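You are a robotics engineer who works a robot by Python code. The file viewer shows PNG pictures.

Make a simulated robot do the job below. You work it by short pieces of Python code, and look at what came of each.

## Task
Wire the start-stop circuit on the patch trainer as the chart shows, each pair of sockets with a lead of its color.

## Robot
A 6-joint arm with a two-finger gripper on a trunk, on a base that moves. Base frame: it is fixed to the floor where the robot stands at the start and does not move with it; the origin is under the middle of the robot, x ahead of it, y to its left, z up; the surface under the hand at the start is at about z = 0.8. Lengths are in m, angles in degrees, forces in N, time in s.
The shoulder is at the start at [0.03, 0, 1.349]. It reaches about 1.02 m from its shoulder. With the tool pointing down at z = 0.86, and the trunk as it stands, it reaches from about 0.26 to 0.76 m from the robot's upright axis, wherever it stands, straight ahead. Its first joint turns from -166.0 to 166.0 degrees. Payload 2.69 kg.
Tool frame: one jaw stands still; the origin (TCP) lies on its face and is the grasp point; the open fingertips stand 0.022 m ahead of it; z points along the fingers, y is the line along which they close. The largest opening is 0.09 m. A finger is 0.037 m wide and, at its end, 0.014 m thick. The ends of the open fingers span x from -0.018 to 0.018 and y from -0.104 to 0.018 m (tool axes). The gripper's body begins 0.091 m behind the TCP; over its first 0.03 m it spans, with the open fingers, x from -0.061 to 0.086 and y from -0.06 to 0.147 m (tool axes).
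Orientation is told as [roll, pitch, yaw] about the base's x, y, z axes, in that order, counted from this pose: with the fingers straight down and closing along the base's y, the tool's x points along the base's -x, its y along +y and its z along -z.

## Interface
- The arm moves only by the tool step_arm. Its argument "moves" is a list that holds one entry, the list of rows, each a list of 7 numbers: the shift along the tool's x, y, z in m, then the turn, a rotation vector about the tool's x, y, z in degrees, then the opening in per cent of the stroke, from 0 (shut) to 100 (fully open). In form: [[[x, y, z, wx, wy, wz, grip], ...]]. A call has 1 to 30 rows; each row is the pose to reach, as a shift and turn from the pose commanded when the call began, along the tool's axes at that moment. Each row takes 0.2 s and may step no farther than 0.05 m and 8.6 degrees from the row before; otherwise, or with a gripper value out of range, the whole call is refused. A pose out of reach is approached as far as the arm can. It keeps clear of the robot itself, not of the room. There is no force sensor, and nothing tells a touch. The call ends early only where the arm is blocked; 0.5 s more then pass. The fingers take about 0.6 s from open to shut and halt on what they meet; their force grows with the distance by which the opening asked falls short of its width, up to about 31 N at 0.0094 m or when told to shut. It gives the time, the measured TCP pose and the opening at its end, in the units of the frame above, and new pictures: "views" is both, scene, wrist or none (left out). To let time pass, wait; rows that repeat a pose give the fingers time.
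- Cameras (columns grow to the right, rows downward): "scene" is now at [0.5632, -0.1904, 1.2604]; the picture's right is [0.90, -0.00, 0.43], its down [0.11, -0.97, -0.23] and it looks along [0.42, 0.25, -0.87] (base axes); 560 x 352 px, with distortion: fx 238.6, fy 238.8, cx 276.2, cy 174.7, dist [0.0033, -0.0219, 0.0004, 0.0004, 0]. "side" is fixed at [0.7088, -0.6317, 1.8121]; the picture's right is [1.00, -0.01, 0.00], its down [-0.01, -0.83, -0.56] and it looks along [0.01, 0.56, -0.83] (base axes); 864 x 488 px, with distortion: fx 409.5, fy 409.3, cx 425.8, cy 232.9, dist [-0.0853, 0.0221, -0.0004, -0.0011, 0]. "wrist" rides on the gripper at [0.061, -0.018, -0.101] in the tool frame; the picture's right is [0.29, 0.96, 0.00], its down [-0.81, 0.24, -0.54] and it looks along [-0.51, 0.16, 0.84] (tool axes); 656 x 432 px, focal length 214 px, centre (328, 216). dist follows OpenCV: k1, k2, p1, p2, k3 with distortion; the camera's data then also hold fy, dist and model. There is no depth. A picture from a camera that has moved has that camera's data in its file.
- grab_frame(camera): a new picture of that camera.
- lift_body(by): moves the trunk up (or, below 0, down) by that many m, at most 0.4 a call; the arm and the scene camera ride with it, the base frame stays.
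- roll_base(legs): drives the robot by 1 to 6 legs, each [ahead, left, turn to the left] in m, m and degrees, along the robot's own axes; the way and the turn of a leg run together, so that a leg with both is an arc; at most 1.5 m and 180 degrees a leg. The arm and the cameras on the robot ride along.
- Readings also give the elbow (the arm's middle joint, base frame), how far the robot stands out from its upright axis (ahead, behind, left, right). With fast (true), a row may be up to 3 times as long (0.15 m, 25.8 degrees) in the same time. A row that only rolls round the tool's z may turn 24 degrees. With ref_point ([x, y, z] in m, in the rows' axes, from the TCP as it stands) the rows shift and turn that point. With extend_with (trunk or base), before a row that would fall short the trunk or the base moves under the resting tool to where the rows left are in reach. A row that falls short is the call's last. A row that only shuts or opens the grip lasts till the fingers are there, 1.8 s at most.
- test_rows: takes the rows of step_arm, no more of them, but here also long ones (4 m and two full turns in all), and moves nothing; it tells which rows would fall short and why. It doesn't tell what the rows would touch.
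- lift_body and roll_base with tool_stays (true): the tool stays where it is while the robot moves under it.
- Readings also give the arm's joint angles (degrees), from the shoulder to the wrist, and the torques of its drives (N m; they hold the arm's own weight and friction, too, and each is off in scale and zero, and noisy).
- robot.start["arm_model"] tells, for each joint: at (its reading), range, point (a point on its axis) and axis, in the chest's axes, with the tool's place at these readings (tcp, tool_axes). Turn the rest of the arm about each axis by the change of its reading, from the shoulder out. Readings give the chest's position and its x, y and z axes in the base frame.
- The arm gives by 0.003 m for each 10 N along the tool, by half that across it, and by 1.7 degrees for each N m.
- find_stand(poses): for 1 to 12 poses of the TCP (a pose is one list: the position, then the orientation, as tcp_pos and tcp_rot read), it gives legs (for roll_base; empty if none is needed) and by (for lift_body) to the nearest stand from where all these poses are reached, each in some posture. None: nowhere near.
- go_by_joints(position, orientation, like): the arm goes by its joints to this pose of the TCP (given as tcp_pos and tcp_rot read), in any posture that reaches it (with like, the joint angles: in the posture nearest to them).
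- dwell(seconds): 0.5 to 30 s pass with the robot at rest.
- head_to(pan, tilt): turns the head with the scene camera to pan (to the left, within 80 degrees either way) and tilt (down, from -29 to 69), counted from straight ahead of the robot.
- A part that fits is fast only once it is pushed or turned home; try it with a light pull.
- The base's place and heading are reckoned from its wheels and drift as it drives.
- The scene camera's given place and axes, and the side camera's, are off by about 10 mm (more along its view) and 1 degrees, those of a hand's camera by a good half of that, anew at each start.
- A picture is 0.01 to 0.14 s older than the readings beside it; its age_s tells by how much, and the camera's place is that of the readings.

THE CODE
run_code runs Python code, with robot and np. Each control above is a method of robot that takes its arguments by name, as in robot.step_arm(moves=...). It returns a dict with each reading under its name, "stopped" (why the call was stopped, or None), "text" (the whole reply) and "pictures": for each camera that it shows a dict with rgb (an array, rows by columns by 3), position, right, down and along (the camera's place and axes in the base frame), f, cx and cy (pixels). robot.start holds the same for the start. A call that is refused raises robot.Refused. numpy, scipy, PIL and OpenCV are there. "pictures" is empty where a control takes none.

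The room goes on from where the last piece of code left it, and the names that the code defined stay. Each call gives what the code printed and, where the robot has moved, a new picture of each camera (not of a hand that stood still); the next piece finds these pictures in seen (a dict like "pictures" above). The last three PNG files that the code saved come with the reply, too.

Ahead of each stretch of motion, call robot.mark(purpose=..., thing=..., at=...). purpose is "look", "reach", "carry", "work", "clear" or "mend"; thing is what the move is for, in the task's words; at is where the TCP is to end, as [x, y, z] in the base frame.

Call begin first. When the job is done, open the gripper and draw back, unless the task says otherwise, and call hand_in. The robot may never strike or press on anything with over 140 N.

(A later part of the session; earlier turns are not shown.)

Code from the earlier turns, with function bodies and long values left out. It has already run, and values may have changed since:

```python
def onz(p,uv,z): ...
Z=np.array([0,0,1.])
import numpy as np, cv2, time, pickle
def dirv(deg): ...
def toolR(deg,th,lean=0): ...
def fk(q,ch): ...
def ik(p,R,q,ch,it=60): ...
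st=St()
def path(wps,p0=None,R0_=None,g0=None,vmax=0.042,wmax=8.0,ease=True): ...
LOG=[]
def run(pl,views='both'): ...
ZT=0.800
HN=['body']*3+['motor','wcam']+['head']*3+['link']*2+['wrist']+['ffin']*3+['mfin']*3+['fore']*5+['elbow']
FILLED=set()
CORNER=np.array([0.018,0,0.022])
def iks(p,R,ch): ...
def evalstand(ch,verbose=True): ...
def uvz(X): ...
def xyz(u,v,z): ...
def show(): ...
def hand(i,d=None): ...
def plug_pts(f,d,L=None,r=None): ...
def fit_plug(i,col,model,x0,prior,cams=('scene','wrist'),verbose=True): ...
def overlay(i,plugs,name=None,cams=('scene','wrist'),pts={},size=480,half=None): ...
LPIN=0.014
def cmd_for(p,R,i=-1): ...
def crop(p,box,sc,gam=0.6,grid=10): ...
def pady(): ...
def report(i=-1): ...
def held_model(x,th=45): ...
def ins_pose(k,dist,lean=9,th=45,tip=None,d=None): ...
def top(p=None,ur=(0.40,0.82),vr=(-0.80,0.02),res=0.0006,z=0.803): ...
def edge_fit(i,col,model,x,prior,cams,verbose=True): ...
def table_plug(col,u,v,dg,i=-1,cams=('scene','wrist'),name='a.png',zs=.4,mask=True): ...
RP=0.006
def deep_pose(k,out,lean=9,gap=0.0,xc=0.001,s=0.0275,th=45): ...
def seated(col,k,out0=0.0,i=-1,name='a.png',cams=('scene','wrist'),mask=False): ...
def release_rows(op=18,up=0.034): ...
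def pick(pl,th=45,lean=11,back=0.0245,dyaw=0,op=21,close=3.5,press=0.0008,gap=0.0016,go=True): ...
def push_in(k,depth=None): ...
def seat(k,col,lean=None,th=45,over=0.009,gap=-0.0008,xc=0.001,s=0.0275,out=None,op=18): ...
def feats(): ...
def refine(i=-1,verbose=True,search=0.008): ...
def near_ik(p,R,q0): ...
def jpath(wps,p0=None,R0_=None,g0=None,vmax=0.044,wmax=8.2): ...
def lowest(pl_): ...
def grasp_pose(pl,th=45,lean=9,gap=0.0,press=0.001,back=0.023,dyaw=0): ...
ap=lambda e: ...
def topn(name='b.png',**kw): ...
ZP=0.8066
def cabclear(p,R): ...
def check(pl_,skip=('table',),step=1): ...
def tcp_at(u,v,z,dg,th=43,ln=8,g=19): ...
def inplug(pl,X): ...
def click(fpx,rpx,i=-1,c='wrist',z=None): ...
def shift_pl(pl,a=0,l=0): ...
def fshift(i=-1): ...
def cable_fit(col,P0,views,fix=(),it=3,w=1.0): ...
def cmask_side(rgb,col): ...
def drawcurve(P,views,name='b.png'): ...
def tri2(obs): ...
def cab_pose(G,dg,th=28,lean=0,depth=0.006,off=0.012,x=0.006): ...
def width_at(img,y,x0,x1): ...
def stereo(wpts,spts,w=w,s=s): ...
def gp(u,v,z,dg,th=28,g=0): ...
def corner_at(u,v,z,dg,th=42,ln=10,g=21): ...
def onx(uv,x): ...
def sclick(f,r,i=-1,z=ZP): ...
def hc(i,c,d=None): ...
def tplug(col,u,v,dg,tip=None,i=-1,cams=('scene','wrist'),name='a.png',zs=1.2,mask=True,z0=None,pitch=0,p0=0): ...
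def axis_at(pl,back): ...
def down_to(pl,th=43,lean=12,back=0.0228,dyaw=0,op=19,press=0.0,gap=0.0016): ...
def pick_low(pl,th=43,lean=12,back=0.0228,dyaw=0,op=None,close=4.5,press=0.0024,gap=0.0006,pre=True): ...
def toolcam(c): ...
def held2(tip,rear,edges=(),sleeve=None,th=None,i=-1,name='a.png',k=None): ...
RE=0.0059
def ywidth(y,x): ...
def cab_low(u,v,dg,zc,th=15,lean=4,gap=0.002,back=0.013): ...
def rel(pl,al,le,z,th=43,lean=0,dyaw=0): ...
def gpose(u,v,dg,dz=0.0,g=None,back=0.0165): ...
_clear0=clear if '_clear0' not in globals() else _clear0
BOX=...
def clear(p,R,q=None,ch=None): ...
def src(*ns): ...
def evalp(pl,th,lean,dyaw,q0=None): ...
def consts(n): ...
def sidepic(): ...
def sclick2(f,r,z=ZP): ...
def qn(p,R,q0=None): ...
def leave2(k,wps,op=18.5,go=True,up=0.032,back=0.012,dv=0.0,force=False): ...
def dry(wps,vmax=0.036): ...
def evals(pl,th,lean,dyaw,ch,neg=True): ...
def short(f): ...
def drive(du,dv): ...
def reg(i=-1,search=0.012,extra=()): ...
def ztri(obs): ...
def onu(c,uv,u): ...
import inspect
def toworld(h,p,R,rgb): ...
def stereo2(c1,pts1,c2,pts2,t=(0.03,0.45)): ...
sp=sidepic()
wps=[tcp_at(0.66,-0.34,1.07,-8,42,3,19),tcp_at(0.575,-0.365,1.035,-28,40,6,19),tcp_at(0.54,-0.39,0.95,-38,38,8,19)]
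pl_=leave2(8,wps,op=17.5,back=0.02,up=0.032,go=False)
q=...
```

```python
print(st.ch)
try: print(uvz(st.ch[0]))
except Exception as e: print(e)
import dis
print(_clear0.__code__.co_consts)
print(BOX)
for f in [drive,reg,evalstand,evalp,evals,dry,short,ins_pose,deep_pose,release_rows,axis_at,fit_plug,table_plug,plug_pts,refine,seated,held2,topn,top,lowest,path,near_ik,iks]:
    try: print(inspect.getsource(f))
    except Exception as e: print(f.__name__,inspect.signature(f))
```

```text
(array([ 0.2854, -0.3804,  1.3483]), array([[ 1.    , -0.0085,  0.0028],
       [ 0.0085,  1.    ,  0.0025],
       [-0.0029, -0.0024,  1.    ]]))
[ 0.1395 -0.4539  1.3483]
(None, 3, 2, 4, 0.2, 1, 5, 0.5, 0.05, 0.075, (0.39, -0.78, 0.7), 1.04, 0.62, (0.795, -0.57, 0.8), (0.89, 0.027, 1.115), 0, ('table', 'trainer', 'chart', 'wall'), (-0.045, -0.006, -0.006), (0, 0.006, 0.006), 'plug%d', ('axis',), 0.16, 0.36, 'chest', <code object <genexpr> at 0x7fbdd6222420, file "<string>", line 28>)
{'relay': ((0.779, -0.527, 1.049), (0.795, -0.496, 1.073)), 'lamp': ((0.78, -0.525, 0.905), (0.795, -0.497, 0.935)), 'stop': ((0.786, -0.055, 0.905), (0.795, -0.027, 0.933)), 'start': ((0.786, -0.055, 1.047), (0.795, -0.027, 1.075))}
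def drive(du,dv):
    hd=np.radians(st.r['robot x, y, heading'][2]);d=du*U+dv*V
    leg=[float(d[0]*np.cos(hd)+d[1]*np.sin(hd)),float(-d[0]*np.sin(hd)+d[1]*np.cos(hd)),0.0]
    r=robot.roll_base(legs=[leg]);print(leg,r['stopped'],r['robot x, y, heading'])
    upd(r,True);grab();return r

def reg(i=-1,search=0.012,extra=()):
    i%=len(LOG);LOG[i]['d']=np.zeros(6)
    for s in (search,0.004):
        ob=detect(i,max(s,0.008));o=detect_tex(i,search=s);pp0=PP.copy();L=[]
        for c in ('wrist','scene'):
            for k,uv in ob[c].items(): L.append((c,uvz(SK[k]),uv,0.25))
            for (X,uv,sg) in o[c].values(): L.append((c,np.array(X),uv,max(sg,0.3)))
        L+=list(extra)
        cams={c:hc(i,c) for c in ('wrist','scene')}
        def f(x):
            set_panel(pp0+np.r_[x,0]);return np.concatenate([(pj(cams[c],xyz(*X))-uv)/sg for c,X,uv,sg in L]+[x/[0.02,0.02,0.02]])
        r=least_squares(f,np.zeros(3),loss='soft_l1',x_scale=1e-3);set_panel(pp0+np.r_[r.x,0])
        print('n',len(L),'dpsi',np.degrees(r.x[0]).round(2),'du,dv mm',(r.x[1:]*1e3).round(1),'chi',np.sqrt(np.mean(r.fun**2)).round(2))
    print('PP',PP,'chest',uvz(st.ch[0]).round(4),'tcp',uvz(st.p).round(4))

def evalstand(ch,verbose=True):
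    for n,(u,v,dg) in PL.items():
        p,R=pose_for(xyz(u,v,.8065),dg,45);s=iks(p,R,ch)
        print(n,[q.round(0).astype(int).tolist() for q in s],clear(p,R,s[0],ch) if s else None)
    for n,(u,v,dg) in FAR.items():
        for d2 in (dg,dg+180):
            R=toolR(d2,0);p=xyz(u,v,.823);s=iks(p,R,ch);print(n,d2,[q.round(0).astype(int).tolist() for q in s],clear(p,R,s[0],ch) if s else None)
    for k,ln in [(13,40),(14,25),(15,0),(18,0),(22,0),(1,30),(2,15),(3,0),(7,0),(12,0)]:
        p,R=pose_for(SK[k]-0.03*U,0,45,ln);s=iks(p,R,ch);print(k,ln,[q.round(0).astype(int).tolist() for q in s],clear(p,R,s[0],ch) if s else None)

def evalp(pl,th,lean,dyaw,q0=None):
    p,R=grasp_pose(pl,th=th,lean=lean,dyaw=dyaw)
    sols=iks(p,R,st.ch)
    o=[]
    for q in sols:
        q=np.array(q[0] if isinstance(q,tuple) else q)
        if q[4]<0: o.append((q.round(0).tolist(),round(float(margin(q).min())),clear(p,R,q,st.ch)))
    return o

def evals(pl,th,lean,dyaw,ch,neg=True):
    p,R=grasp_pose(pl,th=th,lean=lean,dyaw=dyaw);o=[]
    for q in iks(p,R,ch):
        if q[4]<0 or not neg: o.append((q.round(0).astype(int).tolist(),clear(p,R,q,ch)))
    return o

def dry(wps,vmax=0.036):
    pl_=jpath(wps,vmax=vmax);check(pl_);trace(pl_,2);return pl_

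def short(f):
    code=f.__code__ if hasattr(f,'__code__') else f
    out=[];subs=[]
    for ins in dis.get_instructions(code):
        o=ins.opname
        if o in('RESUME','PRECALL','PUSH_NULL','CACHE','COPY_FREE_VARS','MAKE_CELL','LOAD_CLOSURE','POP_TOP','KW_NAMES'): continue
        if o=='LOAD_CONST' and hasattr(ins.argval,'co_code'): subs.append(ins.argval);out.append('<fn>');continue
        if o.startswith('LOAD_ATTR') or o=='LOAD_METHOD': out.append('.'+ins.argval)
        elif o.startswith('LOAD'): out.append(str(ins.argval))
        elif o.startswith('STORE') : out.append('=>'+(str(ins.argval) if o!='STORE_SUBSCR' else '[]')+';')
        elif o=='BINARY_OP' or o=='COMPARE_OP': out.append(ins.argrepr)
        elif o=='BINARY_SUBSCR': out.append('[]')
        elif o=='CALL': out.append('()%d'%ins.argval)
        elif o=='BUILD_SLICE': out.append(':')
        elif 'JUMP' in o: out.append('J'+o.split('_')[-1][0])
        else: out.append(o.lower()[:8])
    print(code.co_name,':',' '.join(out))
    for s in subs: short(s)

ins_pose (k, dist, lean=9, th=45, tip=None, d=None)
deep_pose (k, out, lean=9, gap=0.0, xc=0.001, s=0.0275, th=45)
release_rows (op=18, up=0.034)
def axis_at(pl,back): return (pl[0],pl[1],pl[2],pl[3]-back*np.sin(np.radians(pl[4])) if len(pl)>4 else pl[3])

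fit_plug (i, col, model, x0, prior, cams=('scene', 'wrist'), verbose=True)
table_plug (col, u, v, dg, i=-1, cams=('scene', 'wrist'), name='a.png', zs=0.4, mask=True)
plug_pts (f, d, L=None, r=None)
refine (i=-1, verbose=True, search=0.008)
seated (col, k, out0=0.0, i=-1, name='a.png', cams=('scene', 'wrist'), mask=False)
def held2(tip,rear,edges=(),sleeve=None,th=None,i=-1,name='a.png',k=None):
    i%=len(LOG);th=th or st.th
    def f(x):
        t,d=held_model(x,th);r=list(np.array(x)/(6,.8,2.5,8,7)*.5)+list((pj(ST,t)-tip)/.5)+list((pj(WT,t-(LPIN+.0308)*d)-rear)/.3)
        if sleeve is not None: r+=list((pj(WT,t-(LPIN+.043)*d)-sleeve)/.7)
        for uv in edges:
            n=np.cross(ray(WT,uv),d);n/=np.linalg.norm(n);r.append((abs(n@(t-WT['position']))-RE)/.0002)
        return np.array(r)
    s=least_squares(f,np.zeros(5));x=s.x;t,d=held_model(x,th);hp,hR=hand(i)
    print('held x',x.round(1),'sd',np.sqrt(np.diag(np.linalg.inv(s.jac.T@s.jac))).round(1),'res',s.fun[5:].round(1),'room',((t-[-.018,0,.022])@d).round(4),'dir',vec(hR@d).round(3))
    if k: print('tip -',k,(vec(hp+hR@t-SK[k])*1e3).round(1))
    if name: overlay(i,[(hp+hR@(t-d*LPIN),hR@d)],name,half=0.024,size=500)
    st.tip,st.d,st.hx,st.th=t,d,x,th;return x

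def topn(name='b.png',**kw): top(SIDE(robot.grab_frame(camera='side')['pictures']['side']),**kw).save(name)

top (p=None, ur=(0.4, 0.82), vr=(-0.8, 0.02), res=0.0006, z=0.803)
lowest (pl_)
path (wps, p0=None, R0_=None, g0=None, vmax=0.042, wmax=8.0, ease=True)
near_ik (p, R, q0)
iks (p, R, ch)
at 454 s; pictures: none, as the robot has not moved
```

```python
short(_clear0)
p_,R_,g_=pl_[-1]
print(uvz(p_+R_@np.array([0,0,-.24])),HN)
print([uvz(x).round(3) for x in fk(q,st.ch)[2]])
short(jpath)
```

```text
clear : p HS None None : None 3 : build_tu [] R .T @ + =>P_; HS None None : 3 build_tu [] =>r; q JN fk ('q', 'ch') ()2 2 [] =>pts; np .r_ ('P_', 'pts') 4 [] np .linspace 0.2 1 5 ()3 None None : None build_tu [] pts 2 [] 0.5 * pts 3 [] 0.5 * + pts 4 [] - * + pts 2 [] build_li build_tu [] =>P_; np .r_ r 0.05 build_li 5 * 0.075 build_tu [] =>r; uvz P_ ()1 OFF - =>W; boxd W (0.39, -0.78, 0.7) 1.04 0.62 ZT build_tu ()3 boxd W (0.795, -0.57, 0.8) (0.89, 0.027, 1.115) ()3 chartd W ()1 1.04 W None None : 0 build_tu [] - ('table', 'trainer', 'chart', 'wall') build_co =>ds; FILLED get_iter for_iter =>k; uvz SK k [] ()1 OFF - =>s; boxd ('W', 's') build_li (-0.045, -0.006, -0.006) list_ext + s build_li (0, 0.006, 0.006) list_ext + ()3 ds plug%d k % =>[]; JB end_for ch JN ch 0 [] =>c; np .linalg .norm ('P_', 'c') - None None : None 2 : build_tu [] 1 ('axis',) call_kw =>rr; np .maximum P_ None None : 2 build_tu [] c 2 [] 0.16 - - c 2 [] 0.36 - P_ None None : 2 build_tu [] - ()2 =>dz; np .hypot np .maximum rr 0.2 - 0 ()2 np .maximum dz 0 ()2 ()2 ds chest =>[]; min r build_tu <fn> make_fun set_func ds .items ()0 get_iter ()0 ()1 return_v
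<genexpr> : return_g .0 get_iter for_iter unpack_s =>('n', 'd'); round float d r - .min ()0 ()1 3 ()2 n HN int d r - .argmin ()0 ()1 [] build_tu yield_va JB end_for return_c call_int reraise
[ 0.4074 -0.3198  1.1373] ['body', 'body', 'body', 'motor', 'wcam', 'head', 'head', 'head', 'link', 'link', 'wrist', 'ffin', 'ffin', 'ffin', 'mfin', 'mfin', 'mfin', 'fore', 'fore', 'fore', 'fore', 'fore', 'elbow']
[array([ 0.165, -0.461,  1.176]), array([ 0.165, -0.461,  1.349]), array([ 0.492, -0.271,  1.499]), array([ 0.487, -0.274,  1.373]), array([ 0.408, -0.32 ,  1.136]), array([ 0.447, -0.341,  1.081])]
jpath : p0 JN st .cp JF p0 =>('p0', 'R0_'); JN st .cR JF R0_ =>('R0_', 'g0'); JN st .g JF g0 =>g0; ik ('p0', 'R0_') st .q st .ch ()4 0 [] build_li =>qs; wps get_iter for_iter unpack_s =>('p', 'R'); =>('g', 'qs'); .append ik ('p', 'R') near_ik ('p', 'R') qs -1 [] ()3 st .ch ()4 0 [] ()1 JB end_for np .array qs ()1 =>qs; np .array p0 build_li wps get_iter w swap build_li swap get_iter for_iter =>('w', 'w'); 0 [] list_app JB end_for swap =>w; + ()1 =>ps; Rot .from_matrix np .array R0_ build_li wps get_iter w swap build_li swap get_iter for_iter =>('w', 'w'); 1 [] list_app JB end_for swap =>w; + ()1 ()1 =>Rs; np .array g0 build_li wps get_iter w swap build_li swap get_iter for_iter =>('w', 'w'); 2 [] list_app JB end_for swap =>w; + float ()2 =>gs; np .maximum np .maximum np .linalg .norm np .diff ps 0 ('axis',) call_kw 1 ('axis',) call_kw vmax / np .abs np .diff qs 0 ('axis',) call_kw ()1 .max 1 ()1 12 / ()2 0.05 ()2 =>L; np .r_ 0 np .cumsum L ()1 build_tu [] =>s; PchipInterpolator ('s', 'qs') ()2 =>fq; np .linspace 0 s -1 [] 250 ()3 =>ss; fq ss ()1 get_iter q swap build_li swap get_iter for_iter =>q; fk q st .ch ()2 None 2 binary_s list_app JB end_for =>F; =>q; np .array F get_iter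 f swap build_li swap get_iter for_iter =>f; f 0 [] list_app JB end_for swap =>f; ()1 =>pp; Rot .from_matrix np .array F get_iter f swap build_li swap get_iter for_iter =>f; f 1 [] list_app JB end_for swap =>f; ()1 ()1 =>rr; np .maximum np .maximum np .linalg .norm np .diff pp 0 ('axis',) call_kw 1 ('axis',) call_kw vmax / np .degrees rr 1 None binary_s rr None -1 binary_s .inv ()0 * .magnitude ()0 ()1 wmax / ()2 np .abs np .diff fq ss ()1 0 ('axis',) call_kw ()1 .max 1 ()1 14 / 1e-06 + ()2 =>dl; np .r_ 0 np .cumsum dl ()1 build_tu [] =>c; c -1 [] =>T; max 1 int np .ceil T ()1 ()1 ()2 =>n; nop np .minimum 1 np .minimum np .arange n ()1 1 + 2.0 / n np .arange n ()1 - 2.5 / ()2 ()2 =>w; w .sum ()0 T bool(>=) JF JF n 1 += =>n; JB np .clip np .interp np .cumsum w ()1 w .sum ()0 / T * c ss ()3 0 s -1 [] ()3 =>tt; tt get_iter t swap build_li swap get_iter for_iter =>t; build_li fk fq t ()1 st .ch ()2 None 2 binary_s list_ext float np .interp t ('s', 'gs') ()3 ()1 list_app call_int list_app JB end_for =>out; =>t; wps -1 [] out -1 =>[]; out return_v swap swap =>w; reraise swap swap =>w; reraise swap swap =>w; reraise swap swap =>q; reraise swap swap =>f; reraise swap swap =>f; reraise swap swap =>t; reraise
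at 454 s; pictures: none, as the robot has not moved
```

```python
wps=[tcp_at(0.665,-0.345,1.07,-8,41,3,19),tcp_at(0.592,-0.38,1.04,-28,36,6,19),tcp_at(0.567,-0.408,0.955,-38,33,7,19)]
robot.mark(purpose='mend',thing='blue plug pulled out of socket 21',at=[float(x) for x in wps[-1][0]])
pl_=leave2(8,wps,op=17.5,back=0.02,up=0.032)
```

```text
rows 7 clear (0.059, 'chest', 'wrist') joint margin 6.9 max step 15.4 min|q5| 38.0 end q [-42.  59. 136.  36. -45.  29.]
lowest finger z 0.974 first rows [[0.762, -0.33, 1.012], [0.753, -0.33, 1.032], [0.721, -0.333, 1.059]]
t 456.6 tcp uvz [ 0.5662 -0.4063  0.954 ] err mm [-0.8  1.7 -1. ] deg [-0.06  0.09 -0.19] op 0.017 q [-43.3  58.7 136.4  37.7 -44.8  29.3] tq [ -0.23 -25.16  -0.4    0.27  -1.59   0.3 ] log 149
log 149 {'w': ([6], 0), 's': ([21], 10)} d mm [0.  0.  0.2] sd [0.15 0.34 0.29] chi 0.34
hand-cmd mm [-1.5  1.3 -0.3] deg [-0.04  0.1  -0.15] corner z 0.9269
at 457 s; pictures: scene, wrist, side
```

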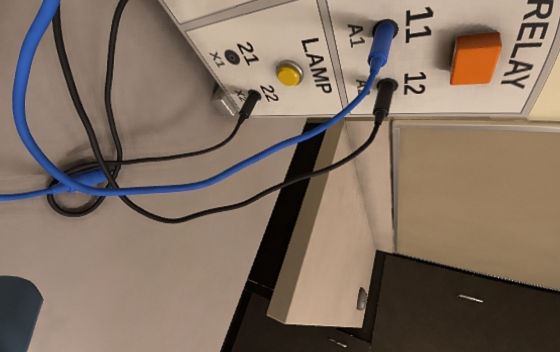

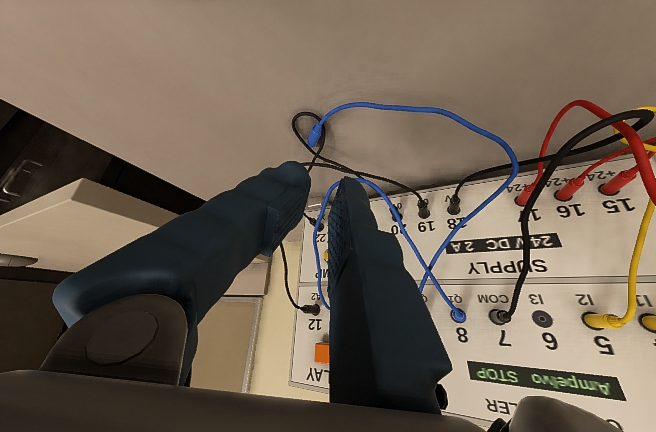

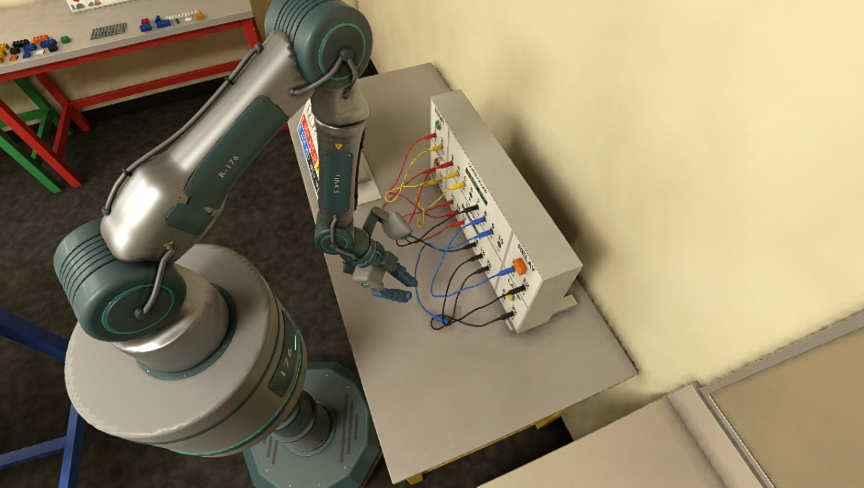

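```python
i=len(LOG)-1
print(fshift())
w=hc(i,'wrist');s=hc(i,'scene');sp=sidepic()
crop(w,(280,90,400,190),12,0.7,10).save('a.png')
crop(s,(20,130,180,240),9,0.7,10).save('b.png')
crop(sp,(385,205,535,345),9,0.8,10).save('c.png')
```

```text
scene shift (array([0.8294, 3.1155]), np.float64(0.2798489764519511))
[0.8294 3.1155]
at 457 s; pictures: a.png, b.png, c.png
```

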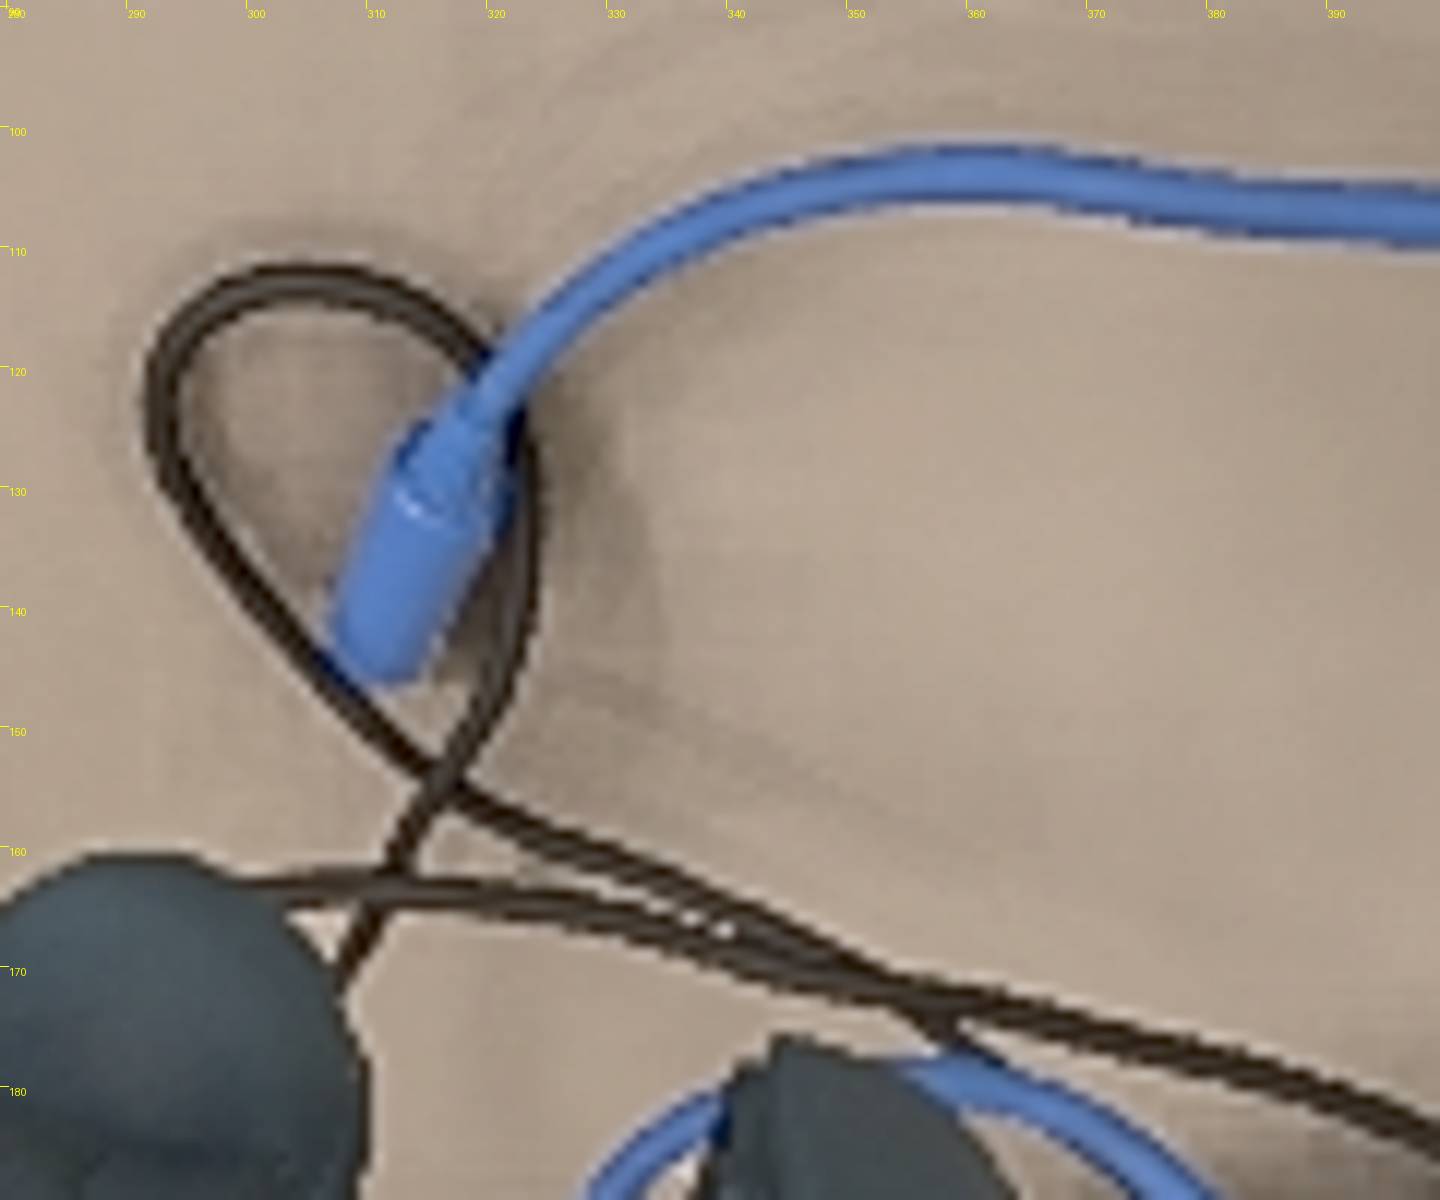

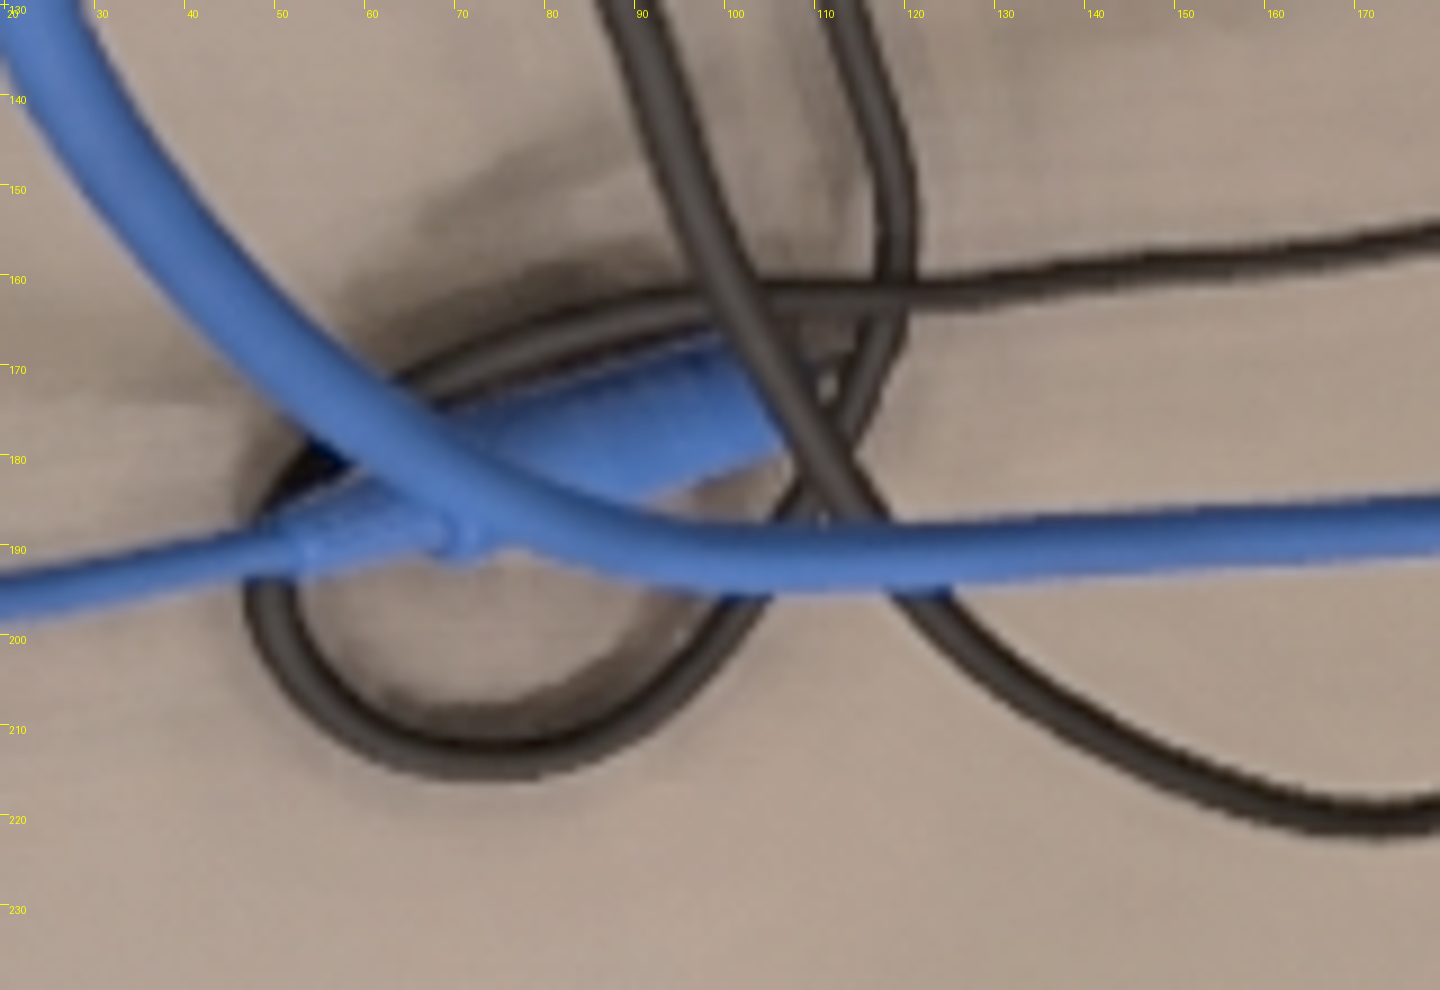

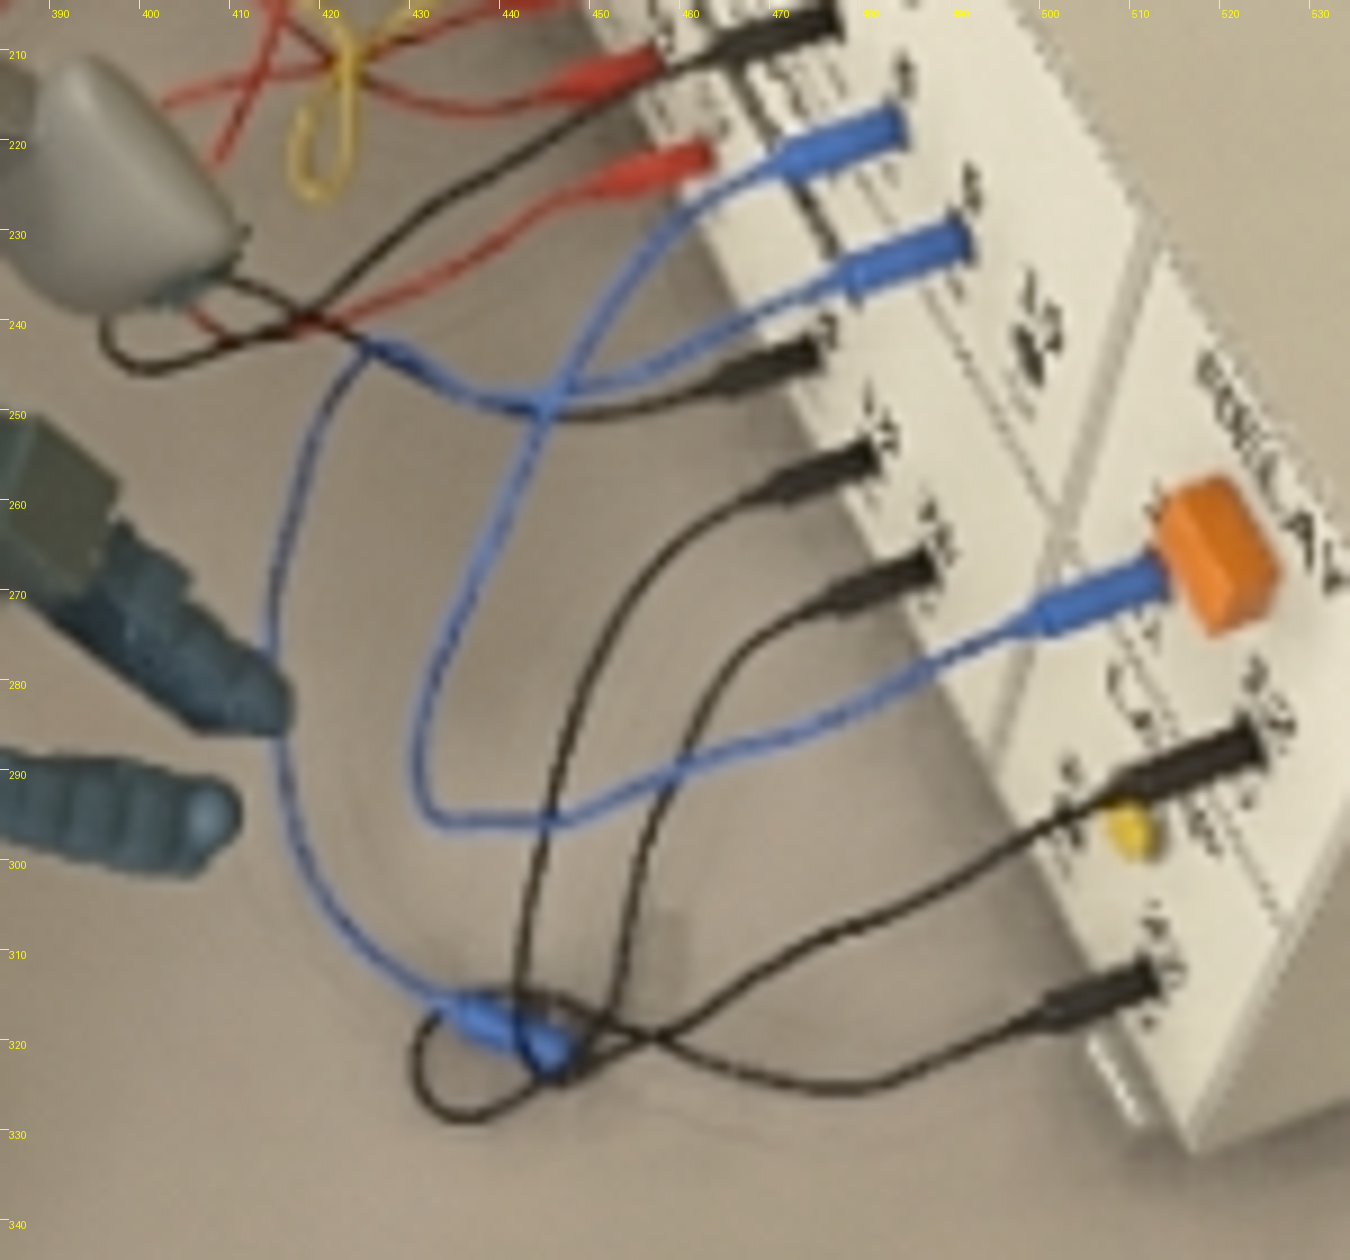

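```python
p,R=hand(i)
print('sleeve end',uvz(tri2([(i,'wrist',(319.6,123.2)),(i,'scene',(52.5,190.3))])))
print('body rear',uvz(tri2([(i,'wrist',(317.0,129.5)),(i,'scene',(70,183.8))])))
print('body front',uvz(tri2([(i,'wrist',(311.3,142)),(i,'scene',(105,172.5))])))
print('black 20-22 loop')
o=stereo2(w,[(316.5,155),(321,146),(323.5,136),(322,124),(316,116),(305,113),(295,117),(293,125),(298,136),(308,148)],s,[(140,160),(120,162),(100,162.5),(85,164.5),(70,170),(55,180),(49.5,192),(51,203),(60,211),(73,214),(88,211),(100,201),(109,186),(116,170),(119.5,155)],t=(0.1,0.4))
print('black 12-19')
o=stereo2(s,[(60,40),(75,95),(89,130),(101,161),(112,181),(123,197),(145,213),(172,220),(220,209),(280,186),(330,166),(365,145)],sp,[(470,259),(460,265),(453,274),(447,288),(444,302),(442,315),(443,322),(447,324),(457,320),(468,313),(478,308),(490,302),(506,294)],t=(0.05,0.45))
print('blue 8-11')
o=stereo2(s,[(48,2),(28,45),(19,90),(24,130),(45,160),(70,182),(105,191),(180,187),(230,174),(290,146),(340,115),(370,80)],sp,[(470,223),(460,229),(452,239),(445,250),(439,266),(433,280),(431,291),(434,296),(446,296),(460,290),(476,284),(488,278),(497,274)],t=(0.04,0.45))
print('blue 9-21')
o=stereo2(w,[(330,112),(345,105.5),(360,104),(400,108),(440,112),(480,131),(510,152),(516,170),(500,190),(470,216),(445,248),(428,272)],sp,[(433,316),(425,310),(419,301),(415.5,290),(414.5,275),(416.5,262),(420,251),(426,243),(432,245.5),(440,249),(450,248),(460,244),(476,237)],t=(0.08,0.45))
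```

```text
[ 0.617  -0.4497  0.814 ] [array([-0.8,  0.3]), array([-1.3, -0.8])]
sleeve end [ 0.617  -0.4497  0.814 ]
[ 0.6261 -0.4577  0.8114] [array([-0.6,  0.3]), array([-0.9, -0.6])]
body rear [ 0.6261 -0.4577  0.8114]
[ 0.6465 -0.4767  0.806 ] [array([-0.3,  0.1]), array([-0.5, -0.3])]
body front [ 0.6465 -0.4767  0.806 ]
black 20-22 loop
[316. 155.] [ 0.661 -0.475  0.817] miss 0.1 depth 0.286 [119. 159.] tool [-0.023 -0.012  0.179]
[321 146] [ 0.609 -0.441  0.856] miss 0.1 depth 0.214 [ 52. 205.] tool [ 0.007 -0.012  0.112]
[324. 136.] [ 0.637 -0.453  0.813] miss 0.2 depth 0.259 [ 73. 169.] tool [ 0.006 -0.01   0.165]
[322 124] [ 0.626 -0.45   0.806] miss 0.7 depth 0.252 [ 56. 178.] tool [ 0.018 -0.015  0.165]
[316 116] [ 0.641 -0.469  0.768] miss 0.0 depth 0.288 [ 73. 168.] tool [ 0.018 -0.025  0.209]
[305 113] [ 0.666 -0.505  0.719] miss 0.2 depth 0.342 [101. 163.] tool [ 0.009 -0.043  0.271]
[295 117] [ 0.667 -0.525  0.717] miss 0.1 depth 0.351 [116. 170.] tool [-0.002 -0.058  0.278]
[293 125] [ 0.636 -0.502  0.775] miss 0.0 depth 0.293 [107. 190.] tool [-0.001 -0.052  0.209]
[298 136] [ 0.686 -0.528  0.74 ] miss 0.1 depth 0.359 [137. 161.] tool [-0.028 -0.047  0.269]
[308 148] [ 0.648 -0.481  0.813] miss 0.1 depth 0.279 [114. 175.] tool [-0.017 -0.025  0.177]
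black 12-19
[60 40] [ 0.688 -0.392  0.861] miss 0.2 depth 0.127 [450. 279.] tool [-0.017  0.075  0.134]
[75 95] [ 0.713 -0.445  0.716] miss 0.1 depth 0.251 [463. 316.] tool [0.015 0.032 0.281]
[ 89 130] [ 0.657 -0.431  0.859] miss 0.1 depth 0.147 [445. 297.] tool [-0.019  0.025  0.131]
[101 161] [ 0.645 -0.45   0.853] miss 0.0 depth 0.16 [443. 305.] tool [-0.019  0.003  0.135]
[112 181] [ 0.637 -0.463  0.853] miss 0.0 depth 0.167 [442. 311.] tool [-0.022 -0.012  0.134]
[123 197] [ 0.633 -0.488  0.832] miss 0.0 depth 0.195 [444. 324.] tool [-0.022 -0.037  0.156]
[145 213] [ 0.627 -0.496  0.858] miss 0.0 depth 0.186 [444. 323.] tool [-0.037 -0.044  0.134]
[172 220] [ 0.63  -0.507  0.876] miss 0.1 depth 0.186 [447. 324.] tool [-0.055 -0.049  0.122]
[220 209] [ 0.638 -0.47   0.951] miss 0.0 depth 0.123 [445. 296.] tool [-0.079 -0.005  0.055]
[280 186] [ 0.651 -0.458  0.987] miss 0.1 depth 0.101 [449. 283.] tool [-0.099  0.016  0.028]
[330 166] [ 0.66  -0.453  1.007] miss 0.2 depth 0.091 [452. 275.] tool [-0.113  0.028  0.014]
[365 145] [ 0.668 -0.45   1.019] miss 0.1 depth 0.086 [455. 270.] tool [-0.123  0.037  0.008]
blue 8-11
[48  2] [ 0.758 -0.377  0.74 ] miss 0.1 depth 0.203 [469. 287.] tool [0.013 0.116 0.265]
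[28 45] [ 0.708 -0.389  0.763] miss 0.0 depth 0.182 [455. 293.] tool [0.026 0.078 0.225]
[19 90] [ 0.668 -0.402  0.794] miss 0.1 depth 0.161 [444. 296.] tool [0.027 0.047 0.183]
[ 24 130] [ 0.641 -0.412  0.834] miss 0.0 depth 0.138 [436. 296.] tool [0.015 0.028 0.139]
[ 45 160] [ 0.626 -0.414  0.896] miss 0.0 depth 0.103 [431. 288.] tool [-0.01   0.025  0.08 ]
[ 70 182] [ 0.622 -0.423  0.906] miss 0.0 depth 0.103 [431. 290.] tool [-0.018  0.016  0.072]
[105 191] [ 0.625 -0.44   0.902] miss 0.0 depth 0.12 [435. 296.] tool [-0.028  0.004  0.082]
[180 187] [ 0.63  -0.424  0.974] miss 0.1 depth 0.073 [435. 276.] tool [-0.06   0.029  0.02 ]
[230 174] [ 0.636 -0.422  0.992] miss 0.2 depth 0.066 [437. 271.] tool [-0.073  0.036  0.008]
[290 146] [ 0.644 -0.418  1.009] miss 0.1 depth 0.057 [440. 265.] tool [-0.085  0.046 -0.004]
[340 115] [ 0.714 -0.485  0.993] miss 0.0 depth 0.144 [480. 282.] tool [-0.157  0.035  0.061]
[370  80] [ 0.744 -0.485  1.005] miss 0.1 depth 0.15 [493. 276.] tool [-0.182  0.054  0.066]
blue 9-21
[330 112] [ 0.601 -0.428  0.823] miss 0.1 depth 0.216 [424. 309.] tool [ 0.037 -0.011  0.132]
[345. 106.] [ 0.597 -0.411  0.828] miss 0.1 depth 0.203 [420. 303.] tool [0.047 0.001 0.122]
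[360 104] [ 0.595 -0.396  0.835] miss 0.1 depth 0.193 [417. 297.] tool [0.053 0.012 0.111]
[400 108] [ 0.6   -0.363  0.85 ] miss 0.1 depth 0.179 [415. 283.] tool [0.06  0.043 0.093]
[440 112] [ 0.611 -0.334  0.856] miss 0.1 depth 0.174 [415. 272.] tool [0.066 0.073 0.086]
[480 131] [ 0.629 -0.307  0.87 ] miss 0.0 depth 0.172 [417. 259.] tool [0.063 0.106 0.076]
[510 152] [ 0.681 -0.274  0.861] miss 0.0 depth 0.205 [431. 245.] tool [0.055 0.163 0.1  ]
[516 170] [ 0.663 -0.281  0.892] miss 0.4 depth 0.181 [426. 243.] tool [0.045 0.15  0.068]
[500 190] [ 0.649 -0.301  0.915] miss 0.1 depth 0.168 [423. 245.] tool [0.03  0.129 0.047]
[470 216] [ 0.67  -0.321  0.926] miss 0.1 depth 0.188 [434. 247.] tool [-0.     0.128  0.053]
[445 248] [ 0.751 -0.339  0.931] miss 0.0 depth 0.261 [466. 241.] tool [-0.064  0.164  0.093]
[428 272] [ 0.712 -0.361  0.966] miss 0.0 depth 0.223 [456. 246.] tool [-0.071  0.126  0.051]
at 457 s; pictures: none, as the robot has not moved
```

```python
for f in [grasp_pose,pick,held_model,ins_pose,toolR,pady,table_plug,cmd_for,push_in,seat,release_rows,deep_pose]:
    short(f);print()
print(ZT,ZP,RE,LPIN)
```

```text
grasp_pose : pl None 3 binary_s unpack_s =>('u', 'v'); =>dg; toolR ('dg', 'dyaw') + ('th', 'lean') ()3 =>R; dirv dg ()1 =>d; np .cross Z dirv ('dg', 'dyaw') + ()1 ()2 =>l; xyz ('u', 'v') len pl ()1 3 bool(>) JF pl 3 [] JF ZP ()3 ('d', 'back') * - =>c; np .radians lean ()1 =>ph; RP press + =>h; ('c', 'l') RP gap + np .cos ph ()1 / h np .tan ph ()1 * + * + h Z * - =>corner; corner R CORNER 0 pady ()0 0 build_li + @ - R build_tu return_v

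pick : back dyaw lean pl th build_tu <fn> make_fun set_func =>g; g gap 0.002 + -0.016 ()2 unpack_s =>('p0', 'R'); g gap 0.0015 + -0.004 ()2 unpack_s =>('p1', '_'); g ('gap', 'press') ()2 unpack_s =>('p2', '_'); path ('p0', 'R') op build_tu ('p1', 'R') op build_tu build_li 0.022 6 ('vmax', 'wmax') call_kw ('p2', 'R') op build_tu ('p2', 'R') op build_tu ('p2', 'R') close build_tu build_li + =>pl_; th st =>th; lean st =>lean; check pl_ ()1 to_bool JF go to_bool JF run pl_ ()1 show ()0 refine ()0 report ()0 return_c return_c return_c
<lambda> : cmd_for grasp_pose pl th lean ('gp', 'pr') back dyaw ('th', 'lean', 'gap', 'press', 'back', 'dyaw') call_kw call_fun return_v

held_model : np .radians th ()1 =>t; np .array np .cos t ()1 unary_ne 0 np .sin t ()1 build_li ()1 =>d; np .array np .sin t ()1 unary_ne 0 np .cos t ()1 unary_ne build_li ()1 =>up; np .array build_li (0, 1.0, 0) list_ext ()1 =>l; CORNER 0.0068 up * + np .array build_li (0, -0.0052, 0) list_ext ()1 + =>g; d np .tan np .radians x 3 [] ()1 ()1 up * + np .tan np .radians x 4 [] ()1 ()1 l * + =>('dd', 'dd'); np .linalg .norm dd ()1 /= =>dd; ('g', 'x') 1 [] l * x 2 [] up * + 0.001 * + dd 0.037 x 0 [] 0.001 * + * + dd build_tu return_v

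ins_pose : tip JN st .tip JF tip =>('tip', 'd'); JN st .d JF d =>d; toolR 0 ('th', 'lean') ()3 =>('R', 'R'); d @ =>w; np .cross w U ()2 =>ax; np .linalg .norm ax ()1 1e-09 bool(>) JF rv ax np .degrees np .arcsin np .linalg .norm ax ()1 ()1 ()1 ()2 R @ =>R; SK k [] dist U * - ('R', 'tip') @ - R build_tu return_v

toolR : dirv deg ()1 =>d; np .radians th ()1 =>t; np .sin t ()1 d * np .cos t ()1 Z * - =>z; np .cos t ()1 unary_ne d * np .sin t ()1 Z * - =>x; rv ('d', 'lean') ()2 np .array x np .cross ('z', 'x') ()2 z build_li ()1 .T @ return_v

pady : 0.003 TC wrist [] 1 [] 0.0199 + + return_v

table_plug : i len LOG ()1 %= =>i; dg u v build_tu <fn> make_fun set_func =>model; zs build_tu <fn> make_fun set_func =>prior; mask to_bool JF fit_plug ('i', 'col') model np .zeros 4 ()1 ('prior', 'cams') False ('verbose',) call_kw JF np .zeros 4 ()1 =>x; edge_fit ('i', 'col') ('model', 'x') ('prior', 'cams') ()6 =>x; tuple <fn> make_fun u x 0 [] 0.001 * + v x 1 [] 0.001 * + dg x 2 [] + ZP x 3 [] 0.001 * + build_tu get_iter ()0 ()1 =>out; print plug u,v,dir,z np .round out 4 ()2 moved x .round 1 ()1 ()4 name to_bool JF overlay ('i', 'model') x ()1 build_li name ()3 out return_v
<lambda> : xyz u x 0 [] 0.001 * + v x 1 [] 0.001 * + ZP x 3 [] 0.001 * + ()3 dirv dg x 2 [] + ()1 build_tu return_v
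<lambda> : x 0 [] 8 / x 1 [] 8 / x 2 [] 12 / x 3 [] zs / build_li return_v
<genexpr> : return_g .0 get_iter for_iter =>a; float a ()1 yield_va JB end_for return_c call_int reraise

cmd_for : i len LOG ()1 %= =>i; hand i ()1 unpack_s =>('hp', 'hR'); LOG i [] =>L; ('p', 'hp') L cp [] - - L cR [] hR .T @ R @ build_tu return_v

push_in : len LOG ()1 1 - =>i; hand i ()1 unpack_s =>('hp', 'hR'); hp LOG i [] cp [] - st =>off; LOG i [] cR [] hR .T @ st =>dR; tiperr k ()1 =>e; st .tip build_li (-0.018, 0, 0.022) list_ext - st .d @ =>room; depth JN min 0.0088 room 0.0008 - ()2 JF depth =>depth; k build_tu <fn> make_fun set_func =>f; e 0 [] unary_ne =>('d0', 'd0'); 0.002 + 2 / 0.002 -0.001 depth unary_ne 2 / 0.001 - depth unary_ne 0.0015 - build_li =>ds; ds get_iter d swap build_li swap get_iter for_iter =>d; build_li f d ()1 list_ext st .g list_app call_int list_app JB end_for =>rows; =>d; run rows ()1 show ()0 refine ()0 report ()0 tiperr k ()1 zoom ()0 print room mm round room 1000.0 * 1 ()2 ()2 return_c swap swap =>d; reraise
<lambda> : cmd_for ins_pose k dist st .ilean st .th ()4 call_fun return_v

seat : lean JN st .ilean JF lean =>lean; out JN LPIN tiperr k ()1 0 [] - =>out; k lean s th xc build_tu <fn> make_fun set_func =>f; st .cp pre 2 / 0.0016 - U * + =>('p0', 'f'); ('out', 'gap') 0.0016 + ()2 unpack_s =>('pa', 'Ra'); f ('out', 'gap') ()2 unpack_s =>pb; =>Rb; pre to_bool JF st .cp pre U * + st .cR st .g build_tu build_li 2 * JF build_li p0 st .cR st .g build_tu p0 st .cR op build_tu build_li + path ('pa', 'Ra') op build_tu build_li ('p0', 'op') 0.01 5 False ('p0', 'g0', 'vmax', 'wmax', 'ease') call_kw + pb Rb op build_tu pb Rb 0 build_tu build_li + =>rows; rows np .linspace 0 ('out', 'over') + 5 ()3 1 None binary_s get_iter t swap build_li swap get_iter for_iter =>t; pb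 U t * + Z 0.0008 * t * ('out', 'over') + / + Rb 0 build_tu list_app JB end_for swap =>t; += =>rows; rows rows -1 [] build_li += =>rows; pb U out * + =>home; rows home 0.003 U * + Rb 0 build_tu home 0.0016 U * - Rb 0 build_tu build_li += =>rows; check rows ()1 to_bool JF FILLED .add k ()1 run rows ()1 show ()0 refine ()0 report ()0 zoom ()0 seated col k 0.0 None ('name',) call_kw return_c return_c swap swap =>t; reraise
<lambda> : deep_pose k o lean g xc s th ()7 0 [] st .off - st .dR deep_pose k o lean g xc s th ()7 1 [] @ build_tu return_v

release_rows : st .cp .copy ()0 =>p; st .cR .copy ()0 =>('R', 'R'); None None : 1 build_tu [] =>l; ('p', 'R') op build_tu p 0.001 l * + ('R', 'op') build_tu build_li =>rows; ('rows', 'p') 0.0015 l * + R np .array build_li (0, 0, -1.0) list_ext ()1 @ 0.012 * + np .cross U l ()2 up 0.008 - * + build_tu return_v

deep_pose : toolR 0 ('th', 'lean') ()3 =>R; np .radians th ()1 =>t; np .array np .cos t ()1 unary_ne 0 np .sin t ()1 build_li ()1 =>d; np .array xc pady ()0 0.002 - RP - gap - 0.008 build_li ()1 ('s', 'd') * + =>f; SK k [] out U * - ('R', 'f') @ - R build_tu return_v

0.8 0.8066 0.0059 0.014
at 457 s; pictures: none, as the robot has not moved
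```

```python
pl=table_plug('b',0.6465,-0.4767,-43,zs=3,mask=False);print(pl)
```

```text
edges {'scene': 49, 'wrist': 50} median px 0.41 sd [0.2 0.2 0.5 0.3]
plug u,v,dir,z [  0.6436  -0.4739 -40.6113   0.8102] moved [-2.9  2.8  2.4  3.6]
(0.6435721932446259, -0.47392288375438096, -40.61128016726128, 0.8101695101393475)
at 457 s; pictures: a.png
```

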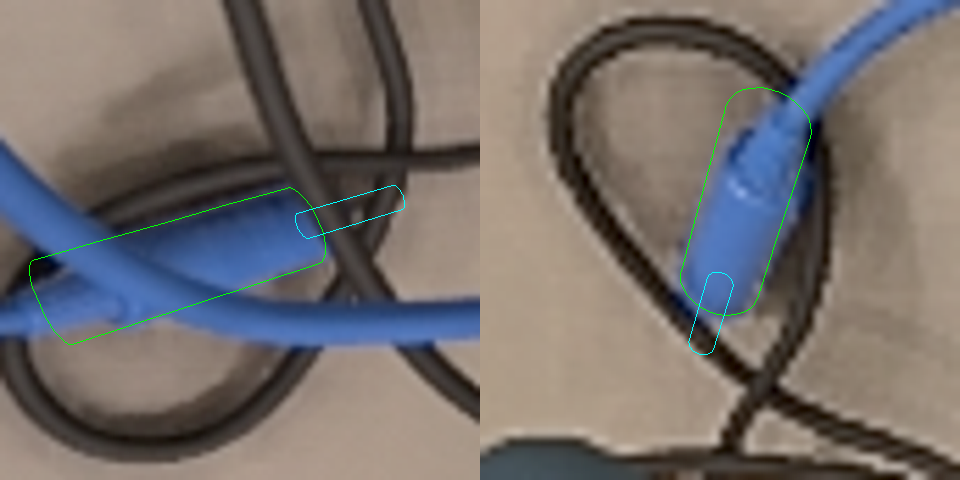

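```python
def pdir(dg,pt): return dirv(dg)*np.cos(np.radians(pt))+Z*np.sin(np.radians(pt))
def tilt_plug(col,u,v,z,dg,pt,i=-1,cams=('scene','wrist'),name='a.png'):
    i%=len(LOG)
    model=lambda x:(xyz(u+x[0]*1e-3,v+x[1]*1e-3,z+x[2]*1e-3),pdir(dg+x[3],pt+x[4]))
    prior=lambda x:[x[0]/3,x[1]/3,x[2]/2,x[3]/6,x[4]/6]
    x=edge_fit(i,col,model,np.zeros(5),prior,cams)
    out=(u+x[0]*1e-3,v+x[1]*1e-3,z+x[2]*1e-3,dg+x[3],pt+x[4]);print(np.round(out,4),x.round(1))
    if name: overlay(i,[model(x)],name)
    return out
tp=tilt_plug('b',0.6475,-0.4776,0.806,-43,-11)
def gtilt(tp,th=45,lean=12,back=0.0228,press=0.004,gap=0.0006,db=0.0,dz=0.0):
    u,v,z,dg,pt=tp;d=pdir(dg,pt);l=np.cross(Z,dirv(dg));up=np.cross(d,l)
    Rp=np.array([d,l,up]).T@np.array([dirv(dg),l,Z])
    R=Rp@toolR(dg,th,lean);c=xyz(u,v,z)-d*back;ph=np.radians(lean);h=RP+press
    corner=c+l*((RP+gap)/np.cos(ph)+h*np.tan(ph))-h*up-db*dirv(dg)+dz*Z
    return corner-R@(CORNER+[0,pady(),0]),R
pg,Rg=gtilt(tp);print(uvz(pg),uvz(pg+Rg@CORNER),CORNER,pady())
```

```text
edges {'scene': 50, 'wrist': 70} median px 0.44 sd [0.2 0.2 0.3 0.4 0.9]
[  0.6465  -0.4771   0.8062 -43.0168 -15.4983] [-1.   0.5  0.2 -0.  -4.5]
[ 0.6321 -0.463   0.8296] [ 0.6327 -0.4555  0.8022] [0.018 0.    0.022] 0.0025677470200539893
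at 457 s; pictures: a.png
```

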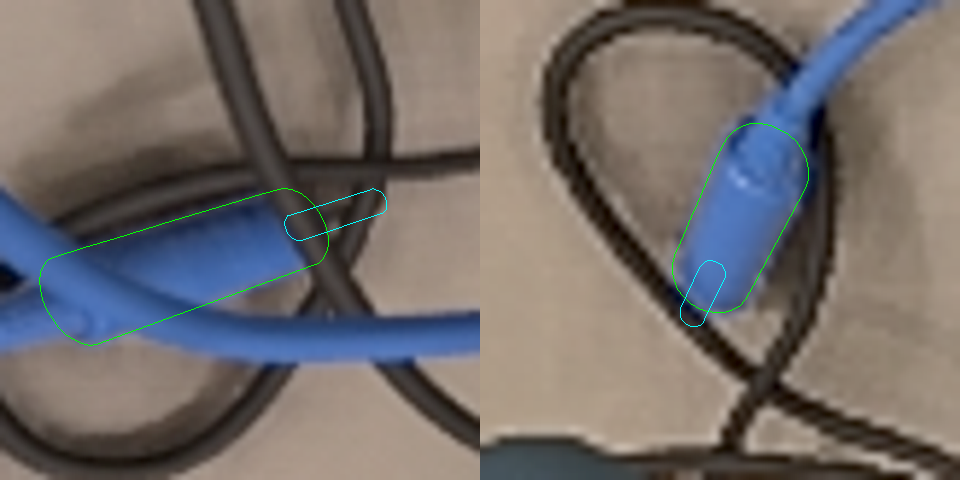

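```python
kw=dict(th=46,lean=11)
a=cmd_for(*gtilt(tp,db=0.075,dz=0.075,gap=0.003,**kw));b=cmd_for(*gtilt(tp,db=0.058,dz=0.038,gap=0.003,**kw));c_=cmd_for(*gtilt(tp,db=0.028,dz=0.02,gap=0.003,**kw))
pl_=jpath([(*a,21),(*b,21),(*c_,21)],vmax=0.03)
ok=check(pl_)
for p_,R_,g_ in pl_:
    print(uvz(p_).round(3),'front corner',uvz(p_+R_@np.array([-.018,0,.022])).round(3),'wcam',uvz(p_+R_@np.array([.072,-.02,-.115])).round(3),'head',uvz(p_+R_@np.array([-.032,.078,-.108])).round(3))
if ok:
    robot.mark(purpose='mend',thing='blue plug pulled out of socket 21',at=[float(x) for x in pg])
    run(pl_);show();refine();report()
```

```text
rows 6 clear (0.047, 'table', 'mfin') joint margin 12.6 max step 4.5 min|q5| 43.0 end q [-33.  73. 120.  30. -43.  34.]
[ 0.57  -0.408  0.942] front corner [ 0.591 -0.424  0.933] wcam [ 0.459 -0.349  0.997] head [ 0.587 -0.342  1.061]
[ 0.577 -0.409  0.915] front corner [ 0.597 -0.427  0.906] wcam [ 0.47  -0.346  0.973] head [ 0.598 -0.35   1.037]
[ 0.584 -0.414  0.89 ] front corner [ 0.604 -0.432  0.88 ] wcam [ 0.478 -0.35   0.948] head [ 0.606 -0.356  1.011]
[ 0.594 -0.423  0.866] front corner [ 0.614 -0.441  0.857] wcam [ 0.488 -0.359  0.925] head [ 0.616 -0.365  0.988]
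[ 0.607 -0.436  0.854] front corner [ 0.627 -0.454  0.844] wcam [ 0.501 -0.371  0.912] head [ 0.629 -0.377  0.976]
[ 0.615 -0.443  0.85 ] front corner [ 0.635 -0.461  0.84 ] wcam [ 0.508 -0.379  0.908] head [ 0.636 -0.384  0.972]
t 458.5 tcp uvz [ 0.6122 -0.4448  0.8498] err mm [-2.5 -1.9 -0.3] deg [ 0.23  0.34 -0.  ] op 0.0187 q [-33.7  73.5 120.7  30.5 -43.2  34.5] tq [ -1.82 -26.79  -1.51   0.4   -1.89   0.37] log 150
log 150 {'w': ([], 5), 's': ([], 1)} d mm [0.6 0.4 0.1] sd [0.26 0.4  0.34] chi 0.68
hand-cmd mm [-2.3 -1.4 -0.5] deg [0.28 0.33 0.07] corner z 0.8226
at 458 s; pictures: scene, wrist, side
```

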